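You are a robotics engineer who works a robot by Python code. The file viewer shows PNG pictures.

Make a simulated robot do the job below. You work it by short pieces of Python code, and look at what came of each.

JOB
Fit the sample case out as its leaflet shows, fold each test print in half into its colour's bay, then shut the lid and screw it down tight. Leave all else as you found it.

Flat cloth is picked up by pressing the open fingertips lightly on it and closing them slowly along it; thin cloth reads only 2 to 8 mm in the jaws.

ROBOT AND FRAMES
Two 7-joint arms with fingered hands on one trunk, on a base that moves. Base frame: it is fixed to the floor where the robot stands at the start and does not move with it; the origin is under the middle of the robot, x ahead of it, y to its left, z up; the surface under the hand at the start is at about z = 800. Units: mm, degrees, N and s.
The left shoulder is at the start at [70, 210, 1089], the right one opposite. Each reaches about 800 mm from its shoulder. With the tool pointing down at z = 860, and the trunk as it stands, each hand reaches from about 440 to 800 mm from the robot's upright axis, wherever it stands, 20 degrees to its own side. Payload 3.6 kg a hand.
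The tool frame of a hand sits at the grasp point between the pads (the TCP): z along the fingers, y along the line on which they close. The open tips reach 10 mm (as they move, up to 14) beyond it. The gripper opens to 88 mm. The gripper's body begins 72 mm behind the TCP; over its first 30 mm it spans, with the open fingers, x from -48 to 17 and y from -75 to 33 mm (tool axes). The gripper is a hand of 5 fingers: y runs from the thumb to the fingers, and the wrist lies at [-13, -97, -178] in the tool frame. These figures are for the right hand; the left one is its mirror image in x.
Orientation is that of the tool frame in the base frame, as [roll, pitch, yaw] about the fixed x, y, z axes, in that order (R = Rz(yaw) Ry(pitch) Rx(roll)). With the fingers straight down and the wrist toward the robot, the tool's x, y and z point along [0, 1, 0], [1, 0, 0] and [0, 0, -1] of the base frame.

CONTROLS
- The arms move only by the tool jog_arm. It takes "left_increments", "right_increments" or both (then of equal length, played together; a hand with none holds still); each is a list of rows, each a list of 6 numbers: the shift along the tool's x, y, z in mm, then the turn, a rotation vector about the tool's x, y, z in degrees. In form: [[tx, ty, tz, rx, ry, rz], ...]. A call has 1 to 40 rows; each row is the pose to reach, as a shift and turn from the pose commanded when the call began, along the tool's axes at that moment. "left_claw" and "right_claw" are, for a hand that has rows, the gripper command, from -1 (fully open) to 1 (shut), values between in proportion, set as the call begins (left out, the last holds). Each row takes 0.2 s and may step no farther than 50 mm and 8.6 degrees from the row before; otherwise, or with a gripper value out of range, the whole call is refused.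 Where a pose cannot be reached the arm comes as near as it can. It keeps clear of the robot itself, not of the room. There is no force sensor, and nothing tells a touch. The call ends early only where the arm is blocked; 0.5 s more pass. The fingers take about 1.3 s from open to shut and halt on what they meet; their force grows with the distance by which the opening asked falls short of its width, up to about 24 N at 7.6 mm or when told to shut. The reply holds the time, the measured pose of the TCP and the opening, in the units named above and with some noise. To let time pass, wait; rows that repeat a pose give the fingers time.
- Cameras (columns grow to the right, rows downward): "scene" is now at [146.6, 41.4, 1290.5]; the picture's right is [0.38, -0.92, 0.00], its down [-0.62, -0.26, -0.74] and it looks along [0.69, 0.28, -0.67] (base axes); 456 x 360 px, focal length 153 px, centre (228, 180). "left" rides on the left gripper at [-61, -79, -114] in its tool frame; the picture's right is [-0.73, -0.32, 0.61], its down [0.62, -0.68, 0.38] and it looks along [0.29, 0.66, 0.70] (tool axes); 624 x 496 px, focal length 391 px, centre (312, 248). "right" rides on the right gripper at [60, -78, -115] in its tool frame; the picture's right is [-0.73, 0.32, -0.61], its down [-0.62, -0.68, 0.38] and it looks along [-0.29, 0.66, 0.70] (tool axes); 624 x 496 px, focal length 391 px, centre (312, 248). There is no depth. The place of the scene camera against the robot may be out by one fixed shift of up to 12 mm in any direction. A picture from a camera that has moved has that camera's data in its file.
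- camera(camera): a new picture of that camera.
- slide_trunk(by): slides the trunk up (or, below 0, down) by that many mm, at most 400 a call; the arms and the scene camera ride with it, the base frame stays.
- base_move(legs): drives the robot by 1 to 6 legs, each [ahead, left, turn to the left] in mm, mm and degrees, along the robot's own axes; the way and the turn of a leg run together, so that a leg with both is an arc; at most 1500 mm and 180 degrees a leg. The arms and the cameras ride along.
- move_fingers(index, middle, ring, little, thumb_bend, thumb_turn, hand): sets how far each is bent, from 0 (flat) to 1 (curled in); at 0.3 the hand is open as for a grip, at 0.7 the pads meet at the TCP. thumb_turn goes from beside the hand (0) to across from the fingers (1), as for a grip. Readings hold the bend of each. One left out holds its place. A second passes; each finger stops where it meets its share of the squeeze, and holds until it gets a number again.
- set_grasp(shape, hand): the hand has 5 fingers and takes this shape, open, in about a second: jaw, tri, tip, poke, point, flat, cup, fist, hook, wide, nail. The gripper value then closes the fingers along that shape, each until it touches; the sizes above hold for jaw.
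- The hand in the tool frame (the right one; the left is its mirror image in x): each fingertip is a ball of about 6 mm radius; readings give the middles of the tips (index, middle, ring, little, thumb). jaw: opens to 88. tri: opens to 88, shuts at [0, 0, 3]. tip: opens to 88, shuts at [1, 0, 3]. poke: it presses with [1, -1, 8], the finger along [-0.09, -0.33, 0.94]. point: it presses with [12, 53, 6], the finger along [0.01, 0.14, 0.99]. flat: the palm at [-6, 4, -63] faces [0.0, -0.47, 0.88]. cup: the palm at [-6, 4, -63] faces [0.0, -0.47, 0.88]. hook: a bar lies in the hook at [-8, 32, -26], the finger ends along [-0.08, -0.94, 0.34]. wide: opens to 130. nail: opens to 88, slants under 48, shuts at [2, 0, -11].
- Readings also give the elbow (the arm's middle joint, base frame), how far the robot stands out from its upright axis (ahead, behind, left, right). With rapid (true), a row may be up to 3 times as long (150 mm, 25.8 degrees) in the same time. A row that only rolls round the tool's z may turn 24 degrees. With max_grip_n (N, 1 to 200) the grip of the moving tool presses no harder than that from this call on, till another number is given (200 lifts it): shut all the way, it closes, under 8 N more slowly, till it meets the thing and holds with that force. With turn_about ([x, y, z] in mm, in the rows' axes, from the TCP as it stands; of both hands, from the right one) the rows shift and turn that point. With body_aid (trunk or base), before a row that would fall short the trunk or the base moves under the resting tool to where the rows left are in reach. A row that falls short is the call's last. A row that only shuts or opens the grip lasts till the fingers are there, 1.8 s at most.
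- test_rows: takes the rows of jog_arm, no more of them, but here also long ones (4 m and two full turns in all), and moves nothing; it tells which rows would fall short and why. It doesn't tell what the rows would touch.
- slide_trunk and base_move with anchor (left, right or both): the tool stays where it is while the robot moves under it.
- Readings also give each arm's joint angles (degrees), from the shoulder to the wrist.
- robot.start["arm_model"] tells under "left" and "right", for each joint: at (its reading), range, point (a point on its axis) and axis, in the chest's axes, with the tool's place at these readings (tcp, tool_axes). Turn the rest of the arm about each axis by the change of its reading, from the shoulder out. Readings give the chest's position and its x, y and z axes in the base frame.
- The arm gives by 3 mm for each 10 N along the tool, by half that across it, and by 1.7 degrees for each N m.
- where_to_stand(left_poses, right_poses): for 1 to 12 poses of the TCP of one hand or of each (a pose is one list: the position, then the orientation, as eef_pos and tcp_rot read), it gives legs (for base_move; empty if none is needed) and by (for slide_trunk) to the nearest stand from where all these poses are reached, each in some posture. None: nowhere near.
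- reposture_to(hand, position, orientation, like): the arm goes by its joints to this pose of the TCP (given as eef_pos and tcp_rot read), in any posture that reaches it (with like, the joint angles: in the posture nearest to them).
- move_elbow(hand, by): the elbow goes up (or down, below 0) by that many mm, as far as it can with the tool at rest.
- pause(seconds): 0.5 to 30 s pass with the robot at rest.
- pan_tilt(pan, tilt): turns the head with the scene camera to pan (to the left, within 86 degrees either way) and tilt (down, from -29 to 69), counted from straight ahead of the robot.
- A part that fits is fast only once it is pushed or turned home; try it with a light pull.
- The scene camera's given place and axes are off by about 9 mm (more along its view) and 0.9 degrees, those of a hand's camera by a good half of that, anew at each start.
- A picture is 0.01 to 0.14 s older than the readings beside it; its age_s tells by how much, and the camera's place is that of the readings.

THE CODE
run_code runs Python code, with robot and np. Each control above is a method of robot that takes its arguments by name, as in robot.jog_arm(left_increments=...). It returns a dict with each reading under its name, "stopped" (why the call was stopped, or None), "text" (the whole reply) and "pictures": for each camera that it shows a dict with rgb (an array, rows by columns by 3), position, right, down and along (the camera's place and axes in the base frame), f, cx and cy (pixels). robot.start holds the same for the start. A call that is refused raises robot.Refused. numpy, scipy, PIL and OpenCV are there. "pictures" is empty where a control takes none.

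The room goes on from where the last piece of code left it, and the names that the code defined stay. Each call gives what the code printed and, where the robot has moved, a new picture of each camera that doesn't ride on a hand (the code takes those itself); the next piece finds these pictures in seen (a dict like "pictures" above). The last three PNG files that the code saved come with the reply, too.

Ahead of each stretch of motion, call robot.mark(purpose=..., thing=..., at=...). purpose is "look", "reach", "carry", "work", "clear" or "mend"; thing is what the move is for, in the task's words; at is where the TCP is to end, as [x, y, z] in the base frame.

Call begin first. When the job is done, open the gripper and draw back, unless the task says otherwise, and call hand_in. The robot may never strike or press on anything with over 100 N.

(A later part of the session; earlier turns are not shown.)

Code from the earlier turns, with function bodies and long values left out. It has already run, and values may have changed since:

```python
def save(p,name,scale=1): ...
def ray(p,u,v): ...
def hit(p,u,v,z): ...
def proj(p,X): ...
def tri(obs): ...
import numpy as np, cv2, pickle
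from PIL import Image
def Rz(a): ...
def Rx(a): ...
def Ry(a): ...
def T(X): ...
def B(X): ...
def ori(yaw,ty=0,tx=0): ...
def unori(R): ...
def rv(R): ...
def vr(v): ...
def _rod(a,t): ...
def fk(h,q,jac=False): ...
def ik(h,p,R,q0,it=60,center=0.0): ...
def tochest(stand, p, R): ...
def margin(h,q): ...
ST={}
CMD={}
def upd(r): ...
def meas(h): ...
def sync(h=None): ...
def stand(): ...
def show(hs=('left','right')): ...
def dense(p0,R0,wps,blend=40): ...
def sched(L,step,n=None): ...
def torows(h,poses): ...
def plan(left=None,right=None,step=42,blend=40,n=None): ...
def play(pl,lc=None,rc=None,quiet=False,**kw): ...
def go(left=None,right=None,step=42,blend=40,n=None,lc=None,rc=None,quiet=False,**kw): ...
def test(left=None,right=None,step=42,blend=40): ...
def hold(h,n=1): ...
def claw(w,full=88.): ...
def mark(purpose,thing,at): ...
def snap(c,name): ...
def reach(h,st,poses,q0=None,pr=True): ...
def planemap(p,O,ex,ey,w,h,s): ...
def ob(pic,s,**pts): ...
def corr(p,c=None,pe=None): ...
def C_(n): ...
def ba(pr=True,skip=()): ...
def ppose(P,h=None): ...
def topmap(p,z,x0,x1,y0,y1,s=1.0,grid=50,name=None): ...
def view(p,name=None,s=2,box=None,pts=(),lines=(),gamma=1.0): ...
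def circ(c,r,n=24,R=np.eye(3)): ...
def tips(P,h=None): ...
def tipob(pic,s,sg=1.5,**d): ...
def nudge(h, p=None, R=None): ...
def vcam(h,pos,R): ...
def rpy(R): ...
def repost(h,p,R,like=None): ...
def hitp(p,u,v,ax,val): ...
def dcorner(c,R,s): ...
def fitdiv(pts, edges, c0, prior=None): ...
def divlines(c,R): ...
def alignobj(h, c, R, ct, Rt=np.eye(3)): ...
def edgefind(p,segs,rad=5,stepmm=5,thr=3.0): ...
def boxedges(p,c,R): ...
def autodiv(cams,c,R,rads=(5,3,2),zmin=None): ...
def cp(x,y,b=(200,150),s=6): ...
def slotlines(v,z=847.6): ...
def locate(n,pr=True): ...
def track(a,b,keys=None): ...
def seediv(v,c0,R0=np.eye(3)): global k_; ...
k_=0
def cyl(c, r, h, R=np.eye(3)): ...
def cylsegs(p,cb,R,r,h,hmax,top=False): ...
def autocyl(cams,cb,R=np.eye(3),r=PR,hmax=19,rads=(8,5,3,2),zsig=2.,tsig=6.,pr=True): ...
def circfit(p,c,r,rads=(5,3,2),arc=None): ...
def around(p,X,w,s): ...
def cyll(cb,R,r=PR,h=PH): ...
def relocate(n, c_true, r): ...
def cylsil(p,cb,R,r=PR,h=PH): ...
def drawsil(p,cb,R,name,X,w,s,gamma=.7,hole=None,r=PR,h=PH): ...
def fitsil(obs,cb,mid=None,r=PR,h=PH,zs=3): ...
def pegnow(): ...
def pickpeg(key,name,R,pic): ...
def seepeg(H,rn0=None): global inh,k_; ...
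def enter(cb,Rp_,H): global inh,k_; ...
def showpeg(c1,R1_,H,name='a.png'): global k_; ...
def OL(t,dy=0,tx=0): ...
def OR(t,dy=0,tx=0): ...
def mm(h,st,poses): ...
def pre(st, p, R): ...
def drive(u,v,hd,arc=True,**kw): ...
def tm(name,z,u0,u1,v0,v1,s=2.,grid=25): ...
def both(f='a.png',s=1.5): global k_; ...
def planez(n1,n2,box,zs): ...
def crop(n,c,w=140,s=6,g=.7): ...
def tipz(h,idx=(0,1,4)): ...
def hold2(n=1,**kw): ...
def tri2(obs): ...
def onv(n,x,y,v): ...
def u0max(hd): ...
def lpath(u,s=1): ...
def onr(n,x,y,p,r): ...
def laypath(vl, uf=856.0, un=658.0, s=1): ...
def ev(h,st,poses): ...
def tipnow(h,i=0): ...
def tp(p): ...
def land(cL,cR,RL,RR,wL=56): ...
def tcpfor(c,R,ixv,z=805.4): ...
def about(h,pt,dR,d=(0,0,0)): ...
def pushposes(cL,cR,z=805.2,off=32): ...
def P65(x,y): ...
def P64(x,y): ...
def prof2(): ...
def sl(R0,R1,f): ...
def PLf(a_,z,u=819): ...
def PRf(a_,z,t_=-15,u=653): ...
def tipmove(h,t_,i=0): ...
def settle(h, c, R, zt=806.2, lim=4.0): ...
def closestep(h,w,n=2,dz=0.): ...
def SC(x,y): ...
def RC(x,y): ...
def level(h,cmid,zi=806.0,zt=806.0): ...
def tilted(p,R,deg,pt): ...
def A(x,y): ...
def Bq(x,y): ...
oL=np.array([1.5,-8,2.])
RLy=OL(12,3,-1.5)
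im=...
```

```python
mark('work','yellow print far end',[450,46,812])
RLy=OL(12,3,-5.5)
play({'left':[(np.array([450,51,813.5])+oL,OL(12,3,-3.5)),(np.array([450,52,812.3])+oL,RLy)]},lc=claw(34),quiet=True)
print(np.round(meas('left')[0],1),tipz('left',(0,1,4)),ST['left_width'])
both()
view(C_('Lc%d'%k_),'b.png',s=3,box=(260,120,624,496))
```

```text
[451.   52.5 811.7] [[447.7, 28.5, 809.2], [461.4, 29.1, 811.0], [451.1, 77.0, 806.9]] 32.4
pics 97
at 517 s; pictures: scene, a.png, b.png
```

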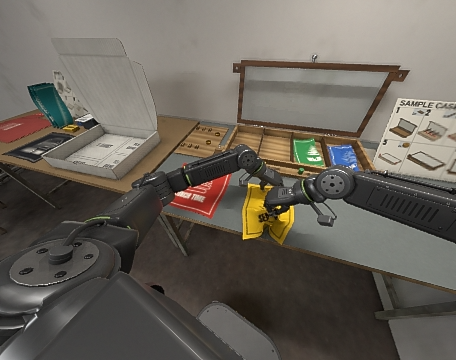

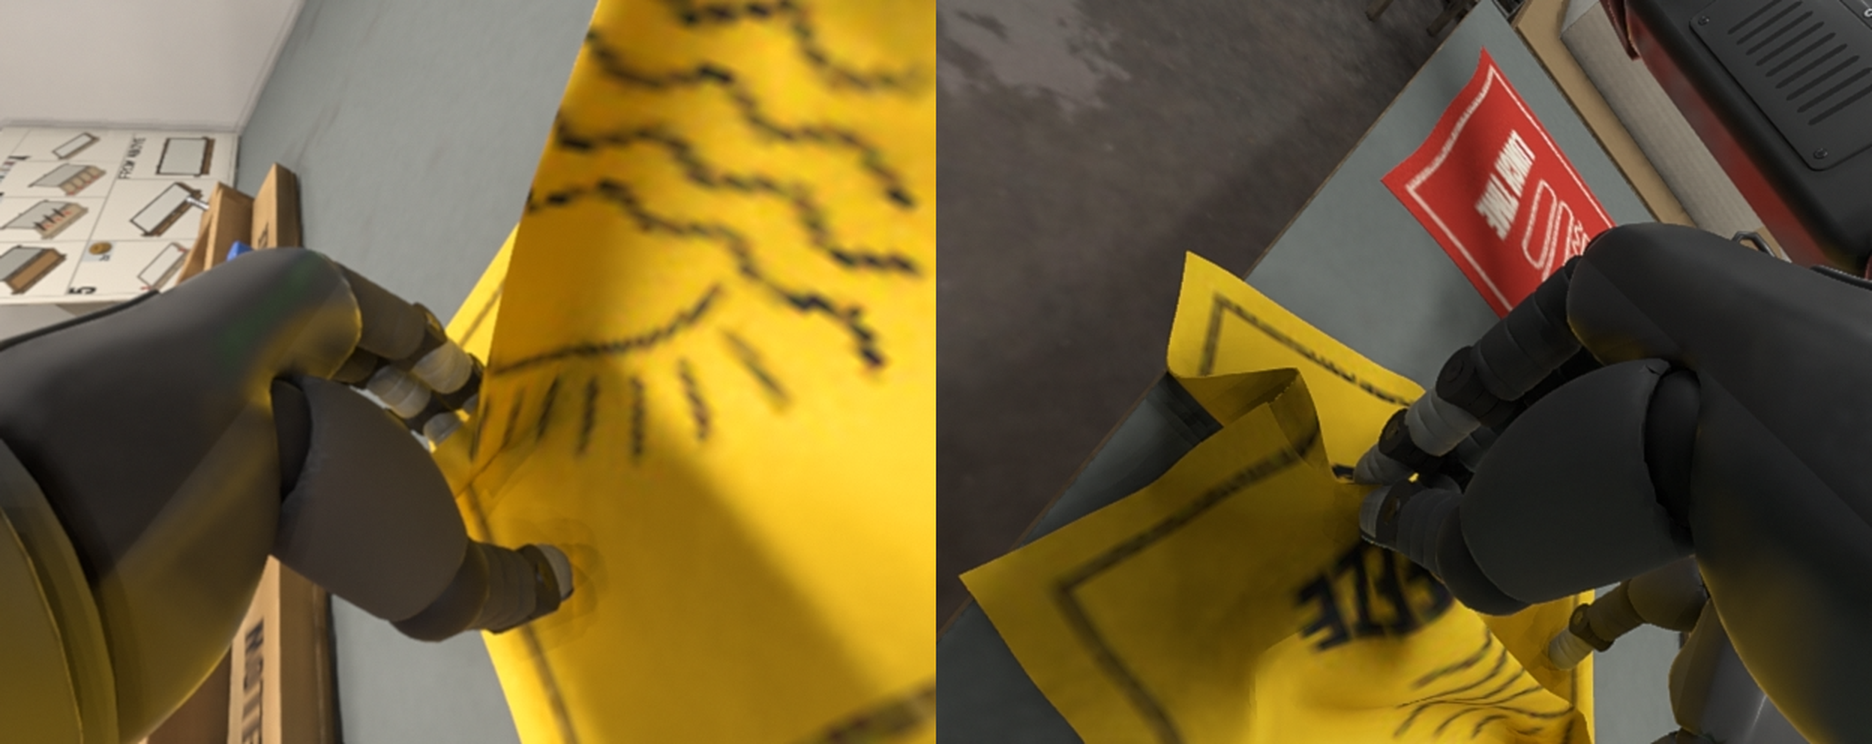

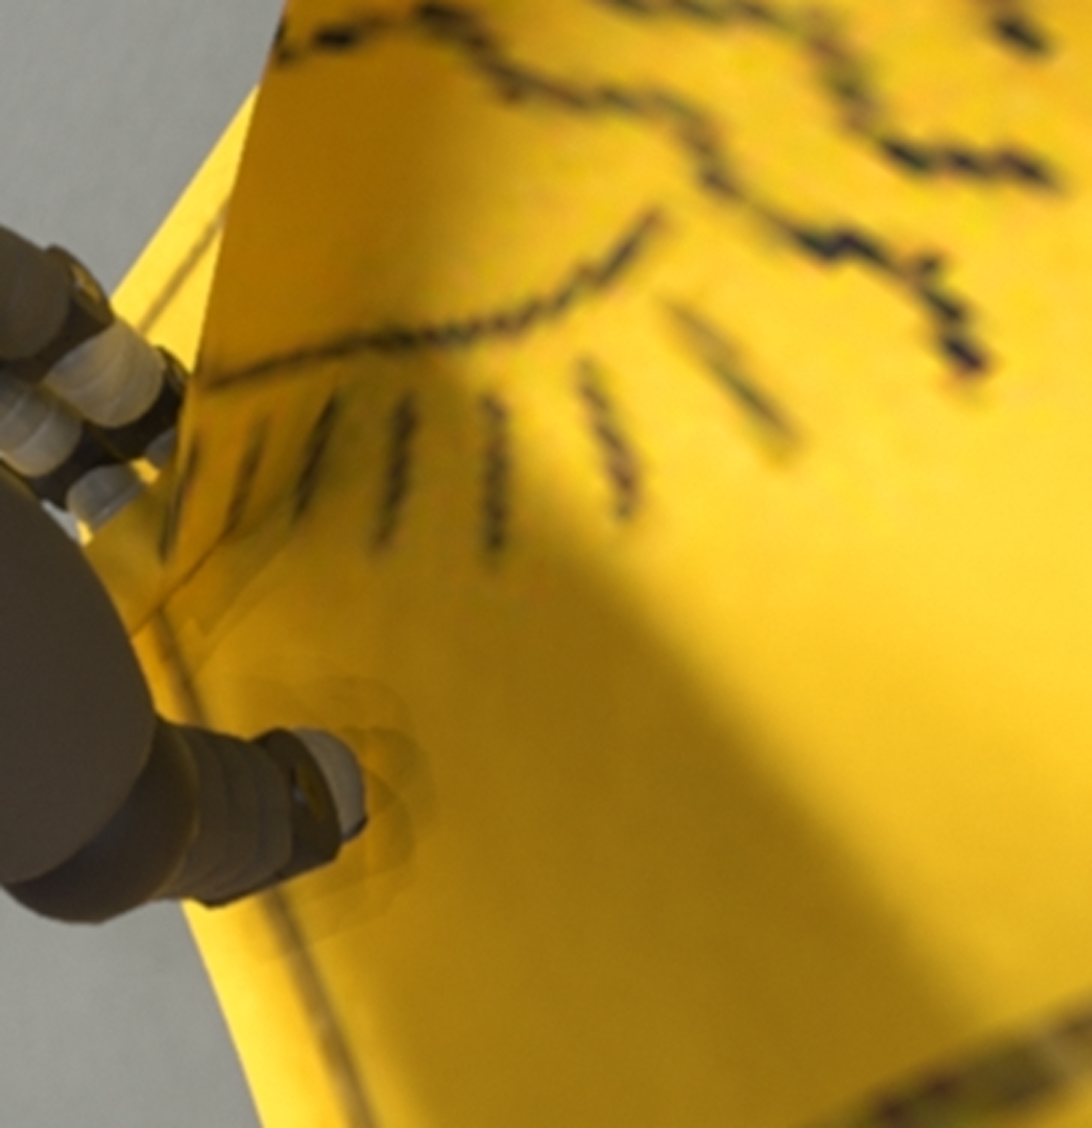

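```python
rows=[(np.array([450,52,811.3])+oL,OL(12,3,-6.5))]
play({'left':rows},quiet=True)
print(np.round(meas('left')[0],1),tipz('left',(0,1,4)),ST['left_width'])
rows=[(np.array([450,55,811.2])+oL,OL(12,3,-7.5)),(np.array([450,58,811.1])+oL,OL(12,3,-8.5)),(np.array([450,60,811.])+oL,OL(12,3,-9))]
play({'left':rows},lc=claw(15),quiet=True)
print(np.round(meas('left')[0],1),tipz('left',(0,1,4)),ST['left_width'])
both()
view(C_('Lc%d'%k_),'b.png',s=3,box=(260,120,624,496))
```

```text
[449.3  51.6 812.2] [[446.1, 27.6, 810.2], [459.8, 28.2, 811.9], [450.6, 74.7, 808.2]] 34.0
[451.   58.7 808.3] [[446.2, 48.2, 806.5], [460.4, 48.2, 809.8], [450.0, 63.0, 808.3]] 13.9
pics 98
at 519 s; pictures: scene, a.png, b.png
```

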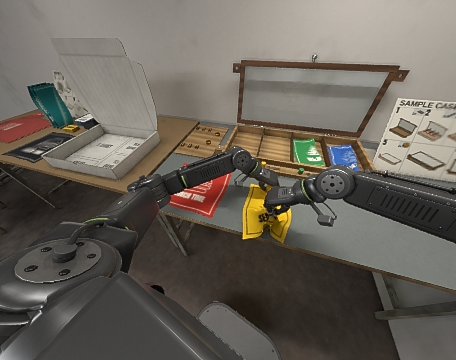

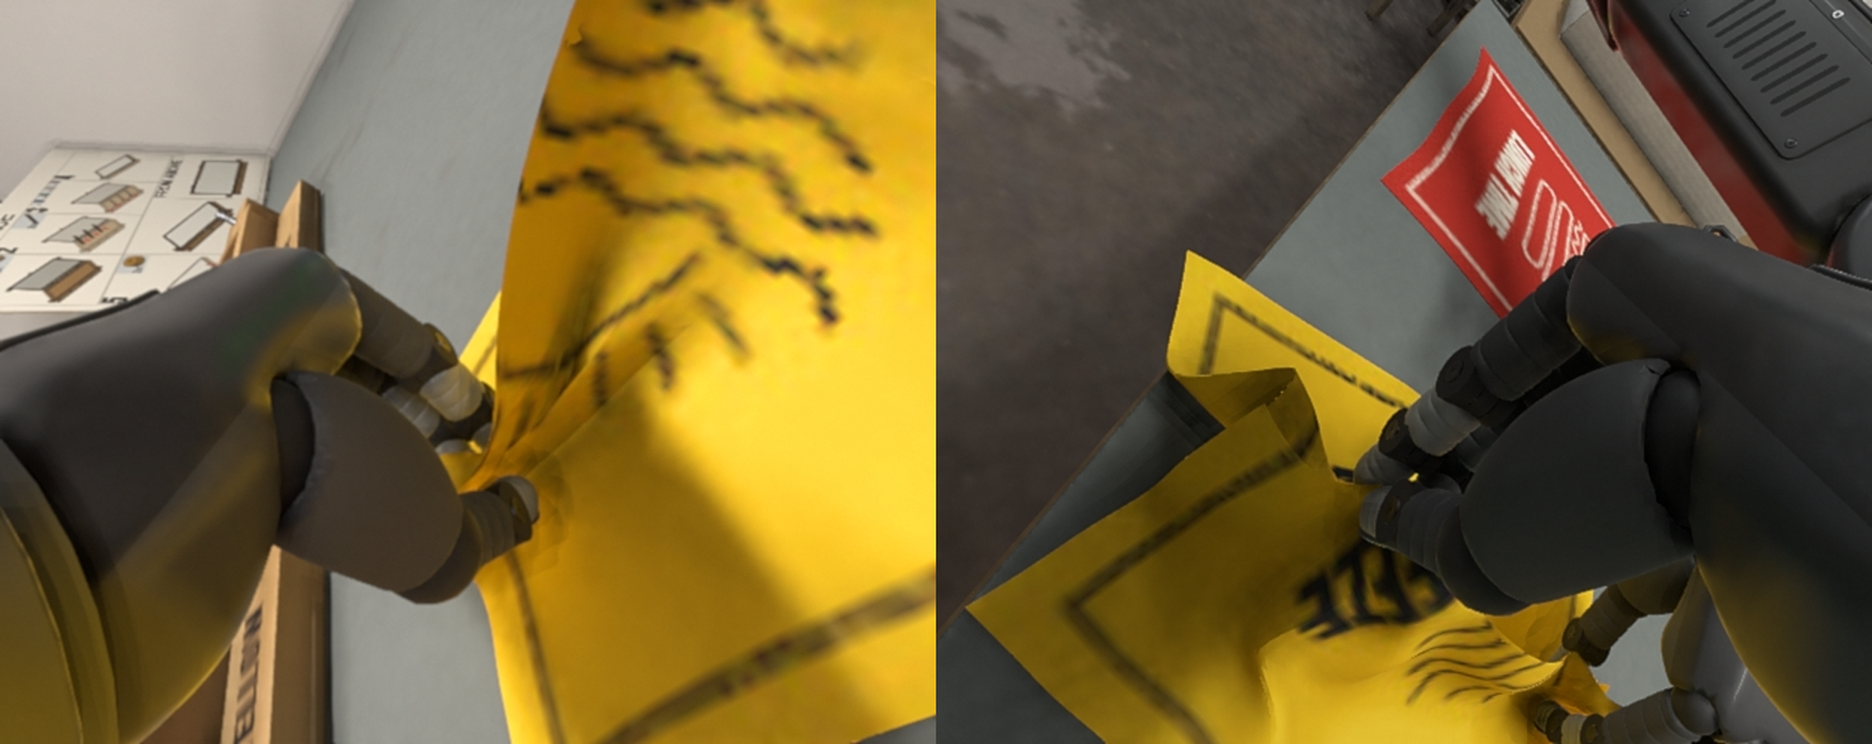

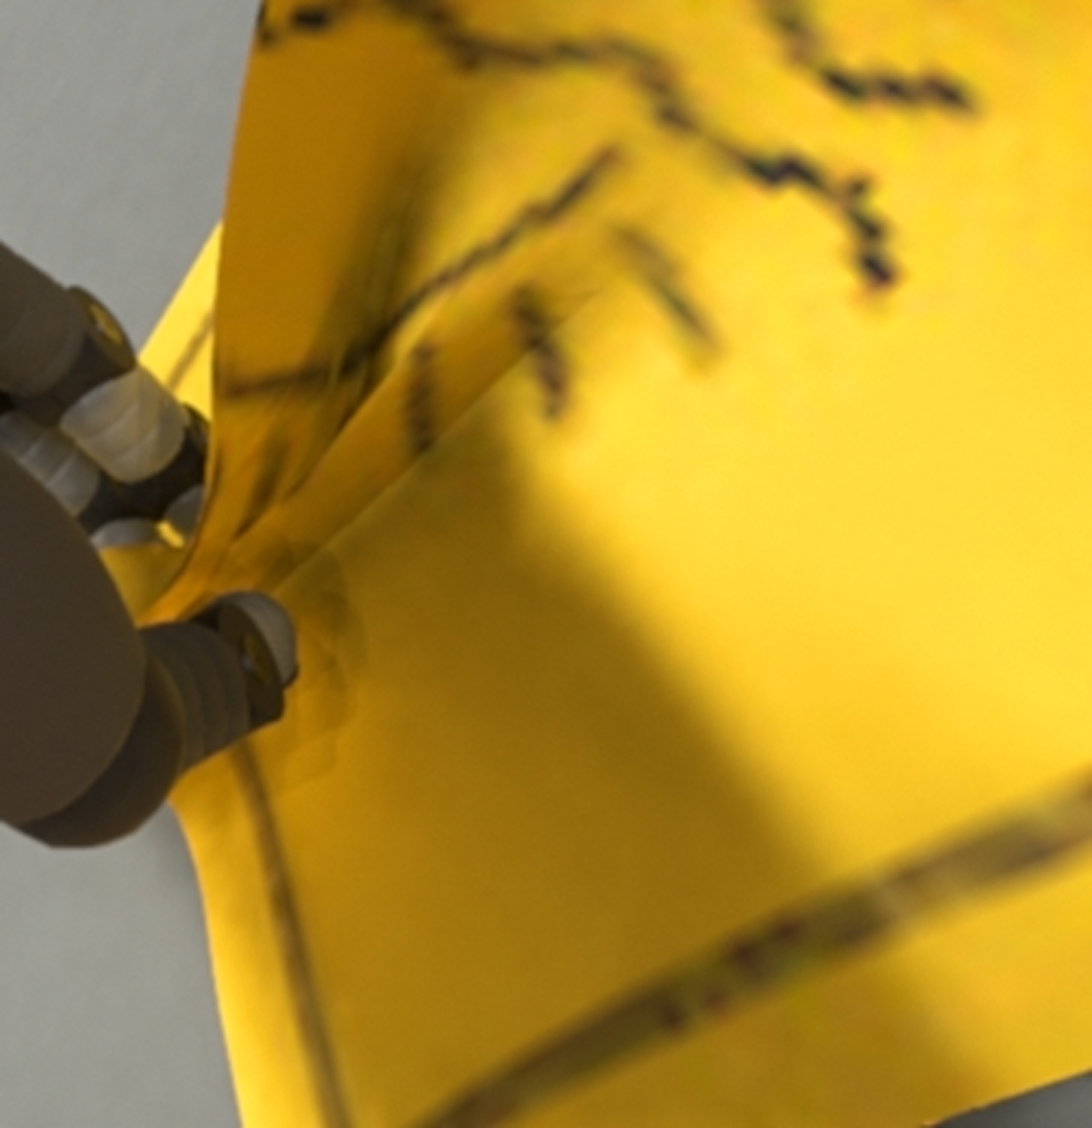

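```python
rows=[(np.array([450,59,816])+oL,OL(12,3,-7)),(np.array([450,58,821])+oL,OL(12,3,-5))]
play({'left':rows},lc=claw(30),quiet=True)
print(np.round(meas('left')[0],1),tipz('left',(0,1,4)),ST['left_width'])
both()
view(C_('Lc%d'%k_),'b.png',s=3,box=(260,120,624,496))
view(C_('Rc%d'%k_),'c.png',s=4,box=(180,340,480,496),gamma=.8)
```

```text
[450.9  55.7 820.3] [[447.6, 33.2, 818.2], [461.5, 35.4, 821.4], [450.8, 76.5, 815.7]] 27.3
pics 99
at 520 s; pictures: scene, a.png, b.png, c.png
```

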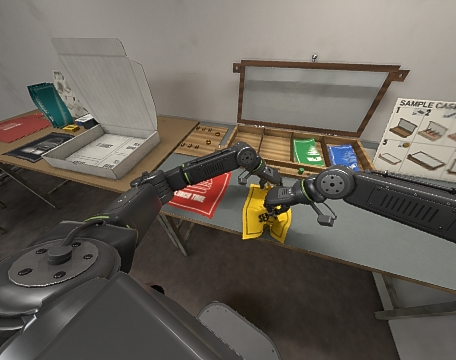

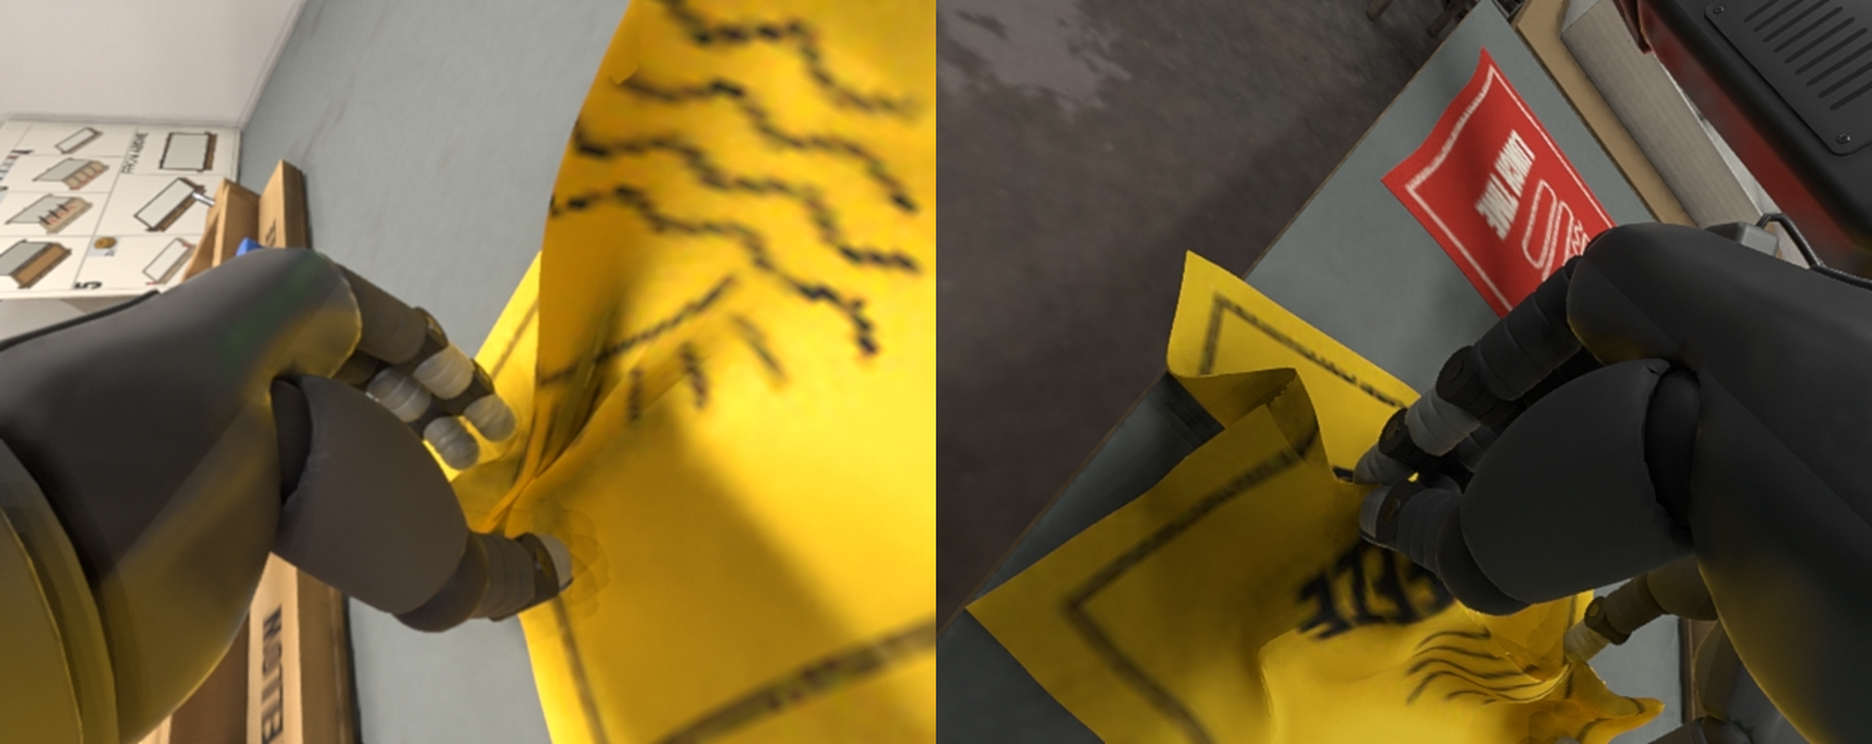

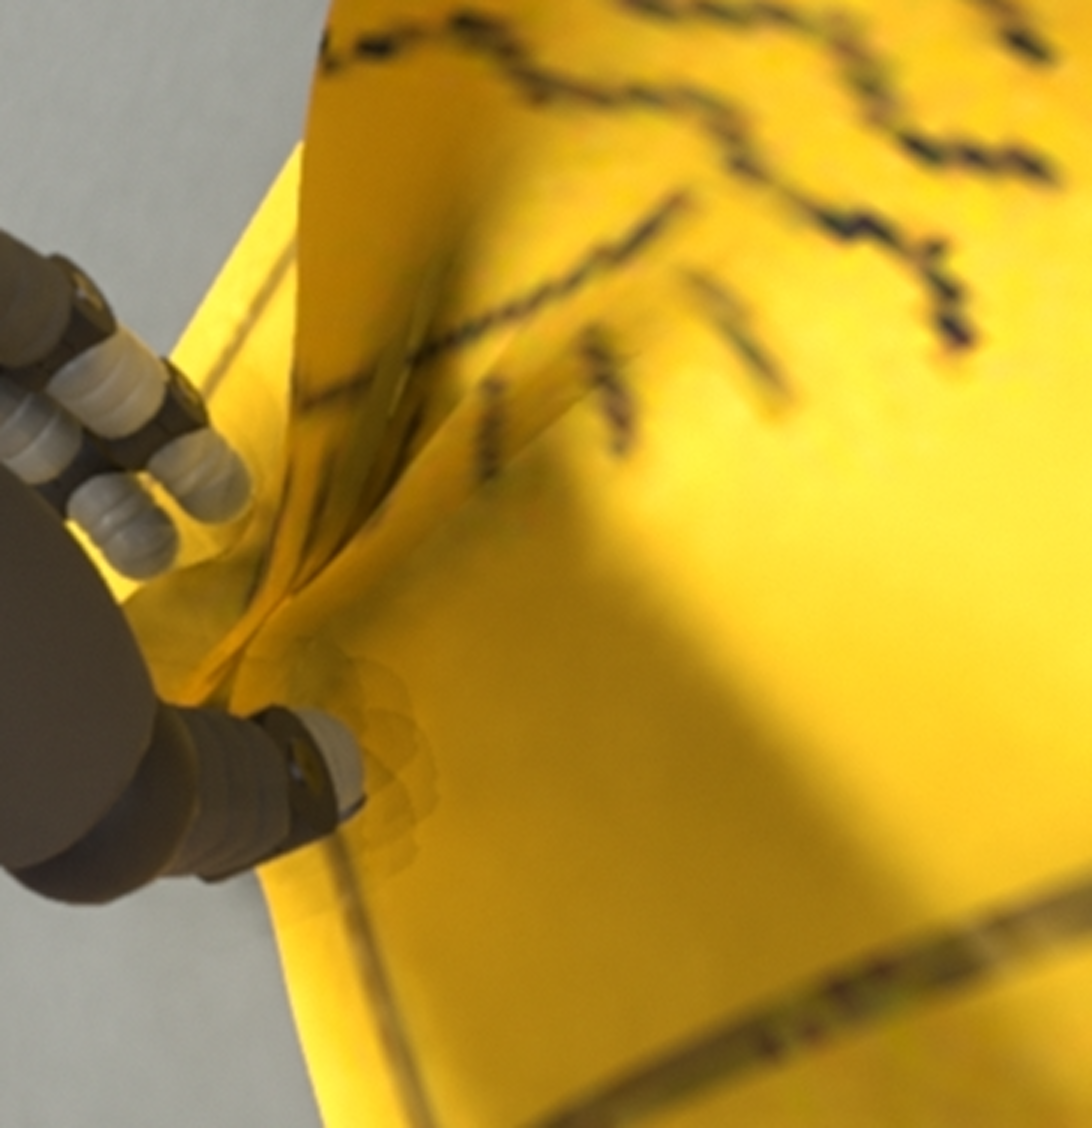

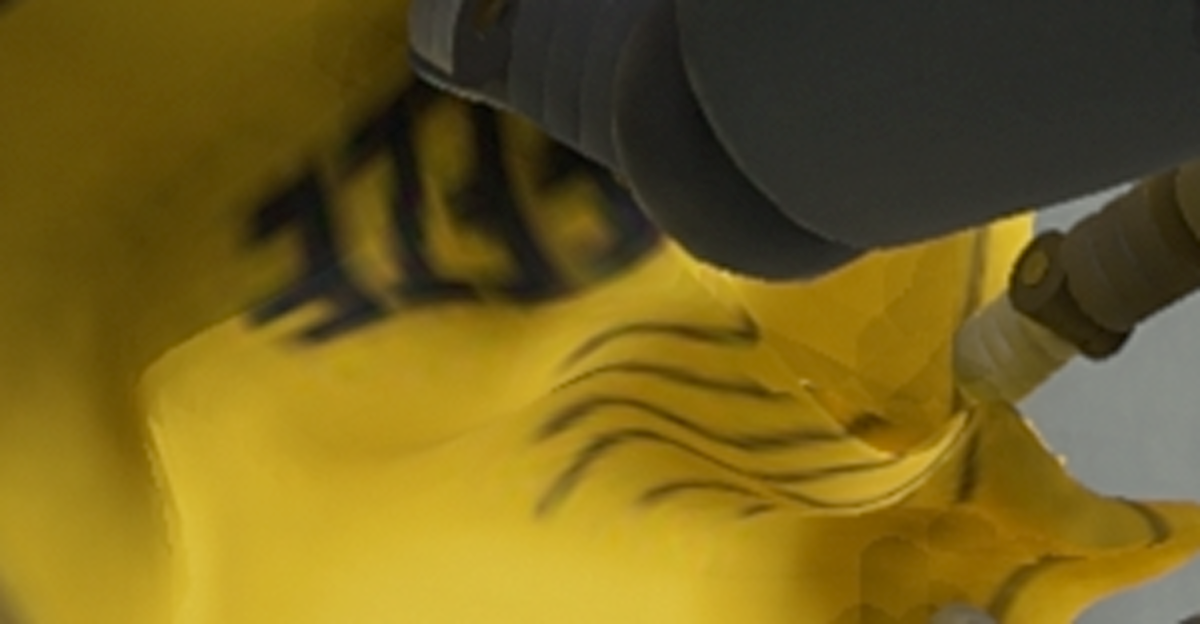

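```python
print(tri2([('Lc99',(260+200/3,120+690/3)),('Rc99',(180+975/4,340+410/4))]))
print(tri2([('Lc99',(260+300/3,120+405/3)),('Rc99',(180+790/4,340+490/4))]))
print(tri2([('Lc99',(260+325/3,120+55/3)),('Rc99',(180+890/4,340+462/4))]))
print(tri2([('Lc99',(260+490/3,120+470/3)),('Lc98',(260+425/3,120+450/3))]))
print(tri2([('Lc99',(260+490/3,120+385/3)),('Rc99',(180+865/4,340+425/4))]))
im=np.hstack([tm('Lc99',801.5,330,520,-60,170,s=3),tm('Sc99',801.5,330,520,-60,170,s=3)])
Image.fromarray(im).save('a.png')
view(C_('Rc99'),'c.png',s=7,box=(330,380,510,496),gamma=.8,pts=[(450,55,820),(450,55,830),(430,50,830),(470,55,820),(490,55,820)])
```

```text
[451.19  68.15 819.98]
[422.57  42.52 814.48]
[390.73  35.48 847.55]
[419.22  53.6  799.49]
[410.73  54.12 819.29]
at 520 s; pictures: a.png, c.png
```

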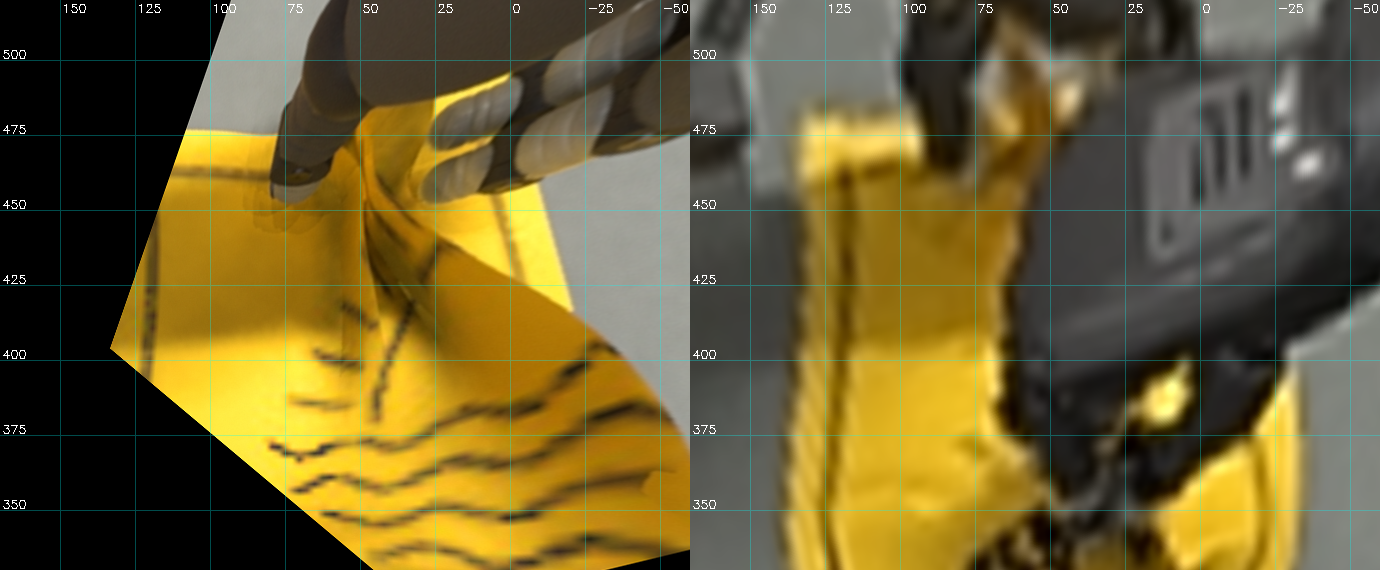

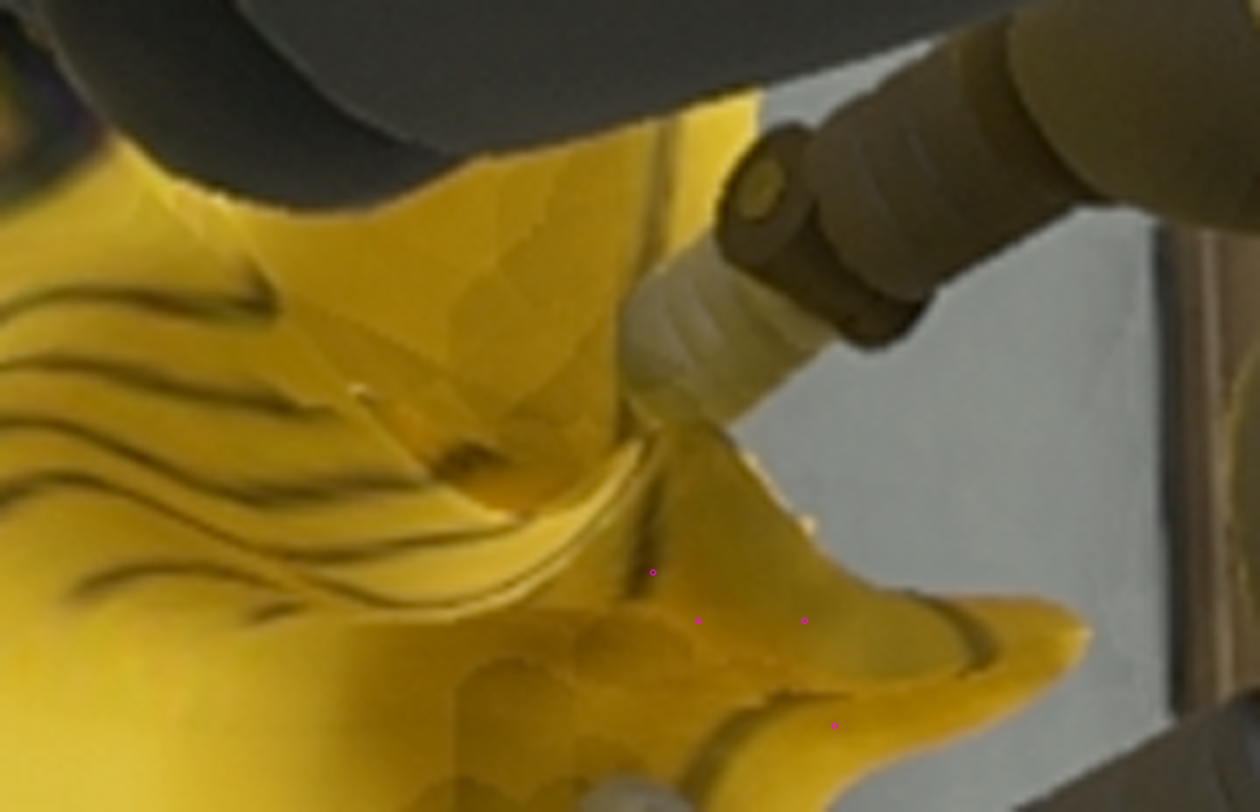

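```python
rows=[(np.array([450,59,818])+oL,OL(12,3,-7.5)),(np.array([450,60,817])+oL,OL(12,3,-7.5))]
play({'left':rows},lc=claw(18),quiet=True)
print(np.round(meas('left')[0],1),tipz('left',(0,1,4)),ST['left_width'])
play({'left':[(np.array([450,60,816.5])+oL,OL(12,3,-6))]*2},lc=1,quiet=True)
print(np.round(meas('left')[0],1),tipz('left',(0,1,4)),ST['left_width'])
mark('carry','yellow print',[450,45,850])
go(left=[(np.array([450,48,848])+oL,OL(12,3,-2))],step=9,quiet=True)
print(np.round(meas('left')[0],1),tipz('left',(0,1,4)),ST['left_width'])
both()
view(C_('Sc%d'%k_),'b.png',s=6,box=(220,150,320,260))
```

```text
[450.   58.3 815.7] [[446.3, 42.2, 813.7], [459.4, 43.1, 816.4], [450.4, 72.9, 811.6]] 17.5
[450.8  58.3 815. ] [[446.8, 51.6, 810.5], [461.0, 53.4, 813.1], [451.3, 66.2, 810.0]] 0.3
[451.3  46.2 847.1] [[447.5, 43.4, 842.4], [460.2, 43.4, 844.4], [452.0, 53.5, 842.2]] 0.3
pics 100
at 524 s; pictures: scene, a.png, b.png
```

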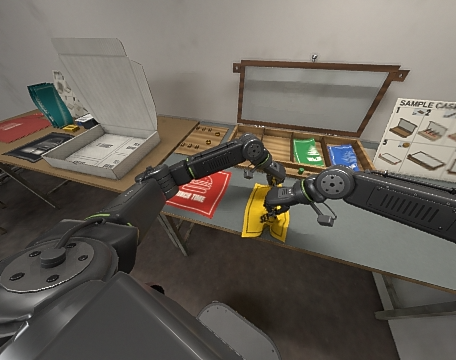

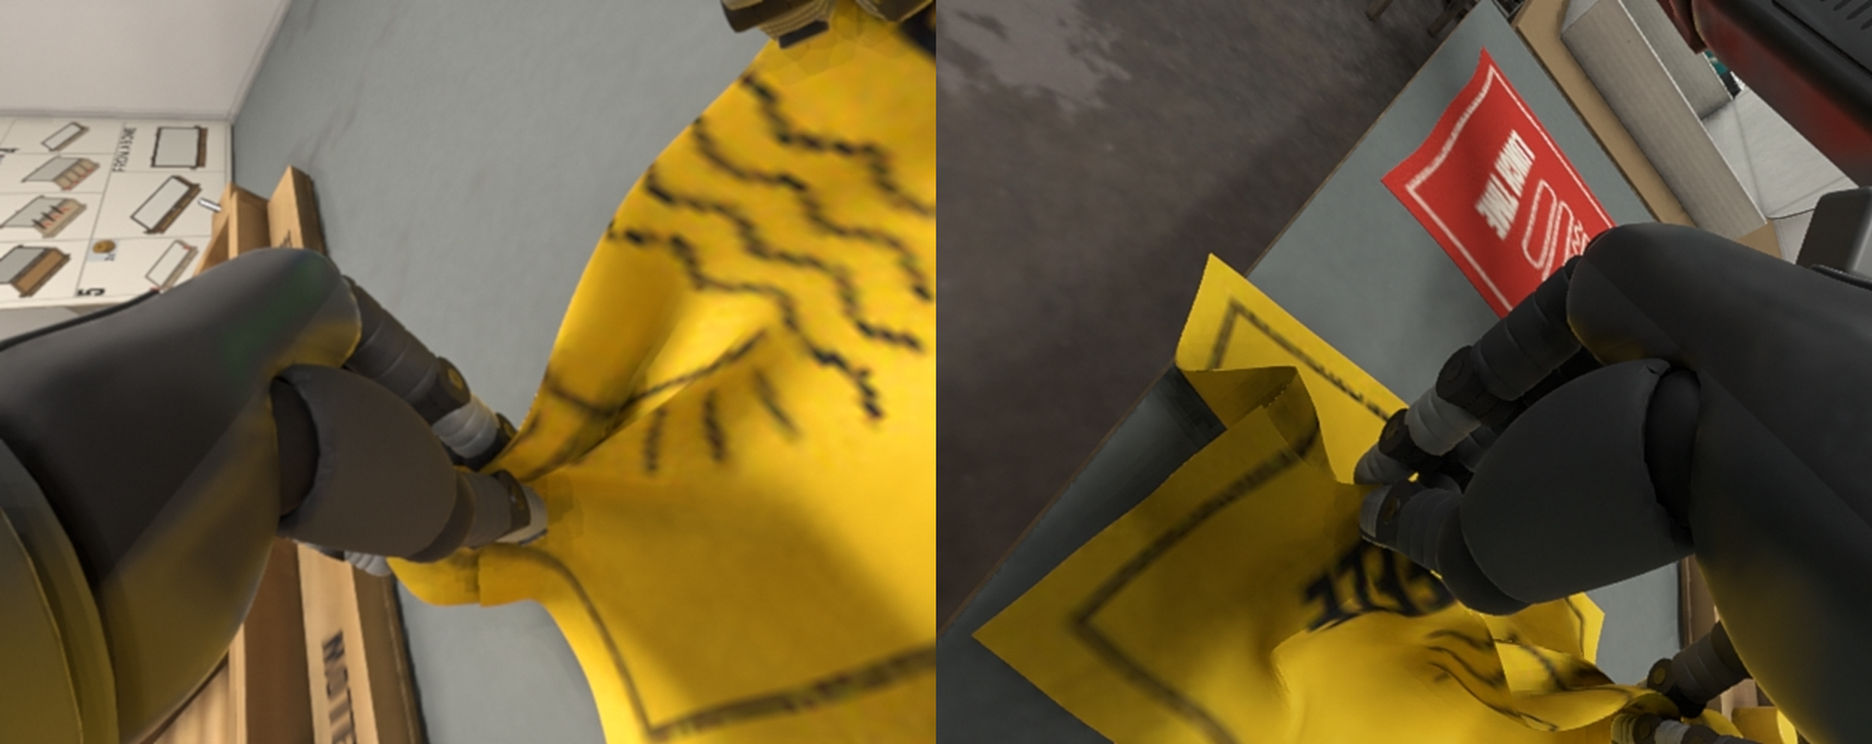

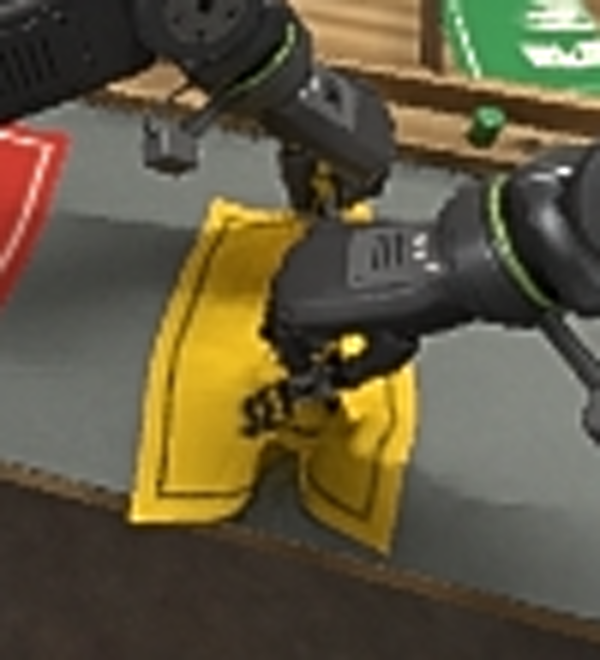

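```python
mark('mend','yellow print near end',[307,30,838])
pm,Rm=meas('right'); oR=CMD['right'][0]-pm; print(oR, unori(CMD['right'][1]))
go(right=[(np.array([307,36,852])+oR,OR(4,0,2)),(np.array([307,29,838])+oR,OR(4,0,6))],step=10,quiet=True)
print(np.round(meas('right')[0],1),tipz('right',(0,1,4)),ST['right_width'])
both()
im=np.hstack([tm('Lc%d'%k_,801.5,220,520,-80,170,s=2.4),tm('Sc%d'%k_,801.5,220,520,-80,170,s=2.4),tm('Rc%d'%k_,801.5,220,520,-80,170,s=2.4)])
Image.fromarray(im).save('b.png')
```

```text
[-0.01 -1.8   6.33] [90.4 -4.2 -2.4]
[307.4  28.9 836.9] [[302.9, 29.0, 833.4], [316.7, 28.3, 835.3], [308.2, 22.2, 837.3]] 0.0
pics 101
at 525 s; pictures: scene, a.png, b.png
```

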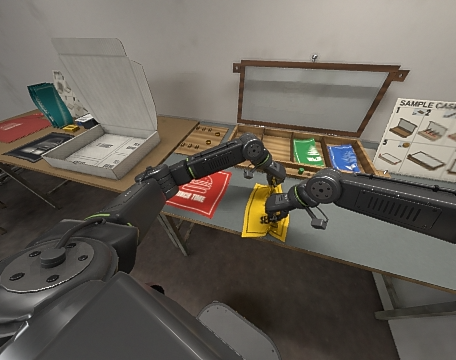

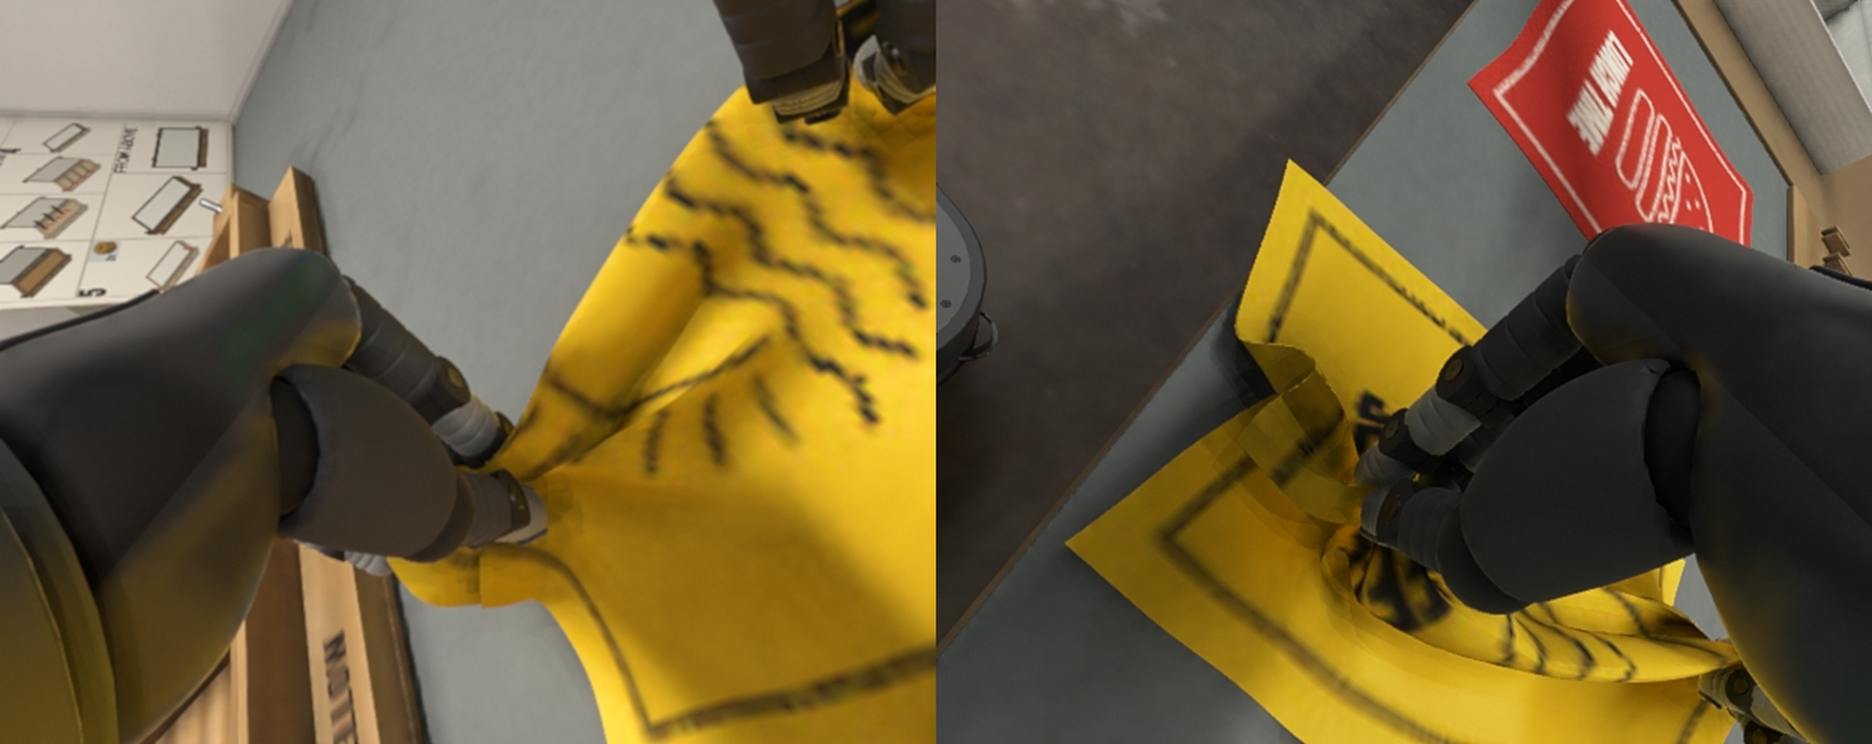

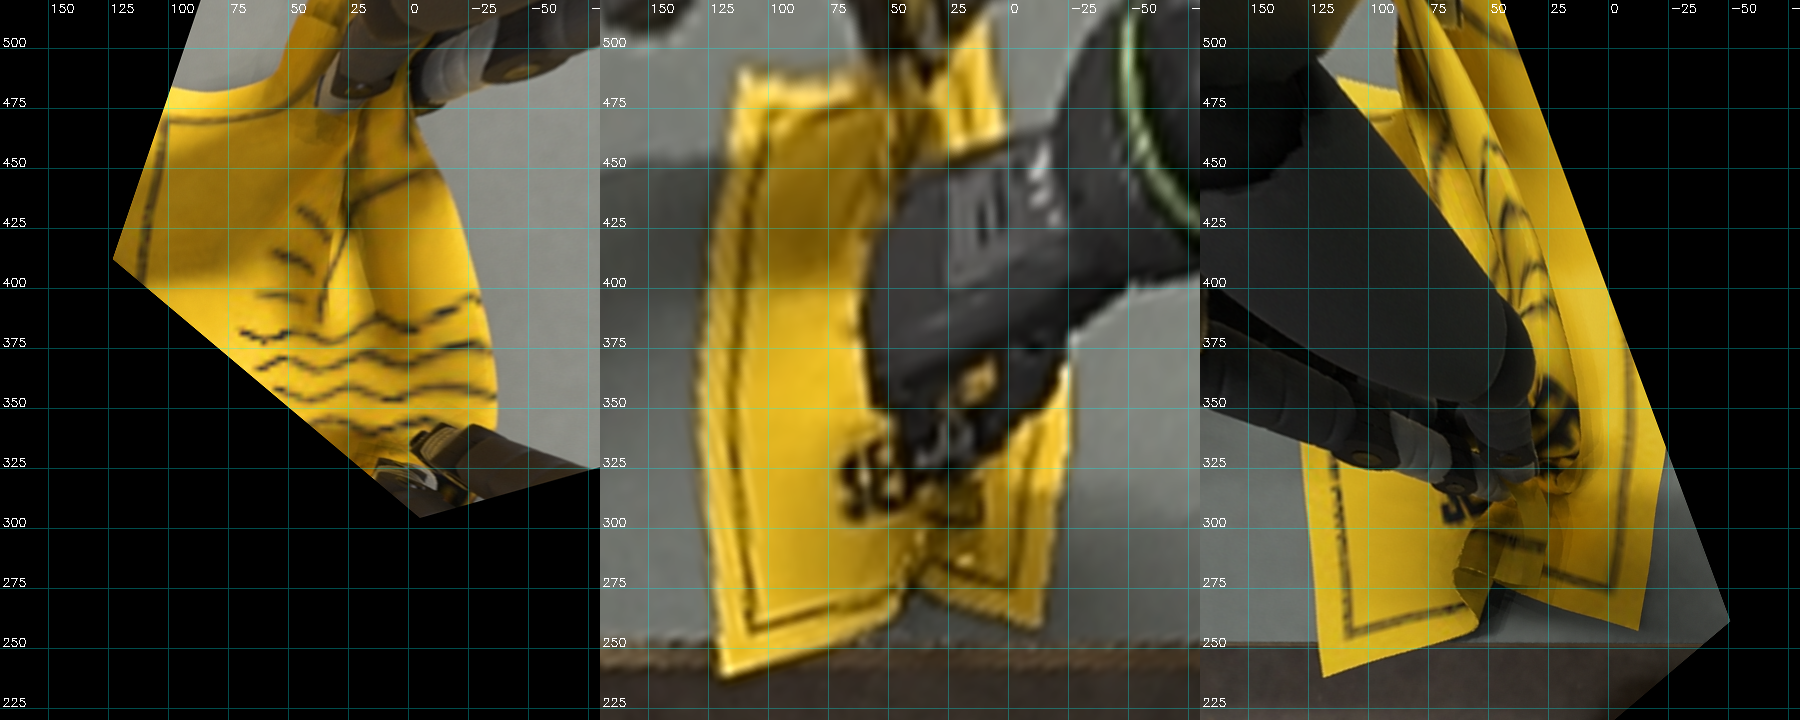

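```python
pm,Rm=meas('right'); oR=CMD['right'][0]-pm
play({'right':[(np.array([307,27,836])+oR,OR(4,0,8)),(np.array([307,25,829])+oR,OR(4,0,11)),(np.array([307,23,822])+oR,OR(4,0,13))]},rc=claw(44),quiet=True)
print(np.round(meas('right')[0],1),tipz('right',(0,1,4)),ST['right_width'])
both()
view(C_('Rc%d'%k_),'b.png',s=4,box=(80,180,400,460),gamma=.7)
view(C_('Lc%d'%k_),'c.png',s=4,box=(380,0,624,220),gamma=.8)
```

```text
[306.   23.5 823.9] [[302.4, 50.3, 814.5], [316.1, 49.5, 815.1], [306.1, -6.0, 827.8]] 43.3
pics 102
at 527 s; pictures: scene, a.png, b.png, c.png
```

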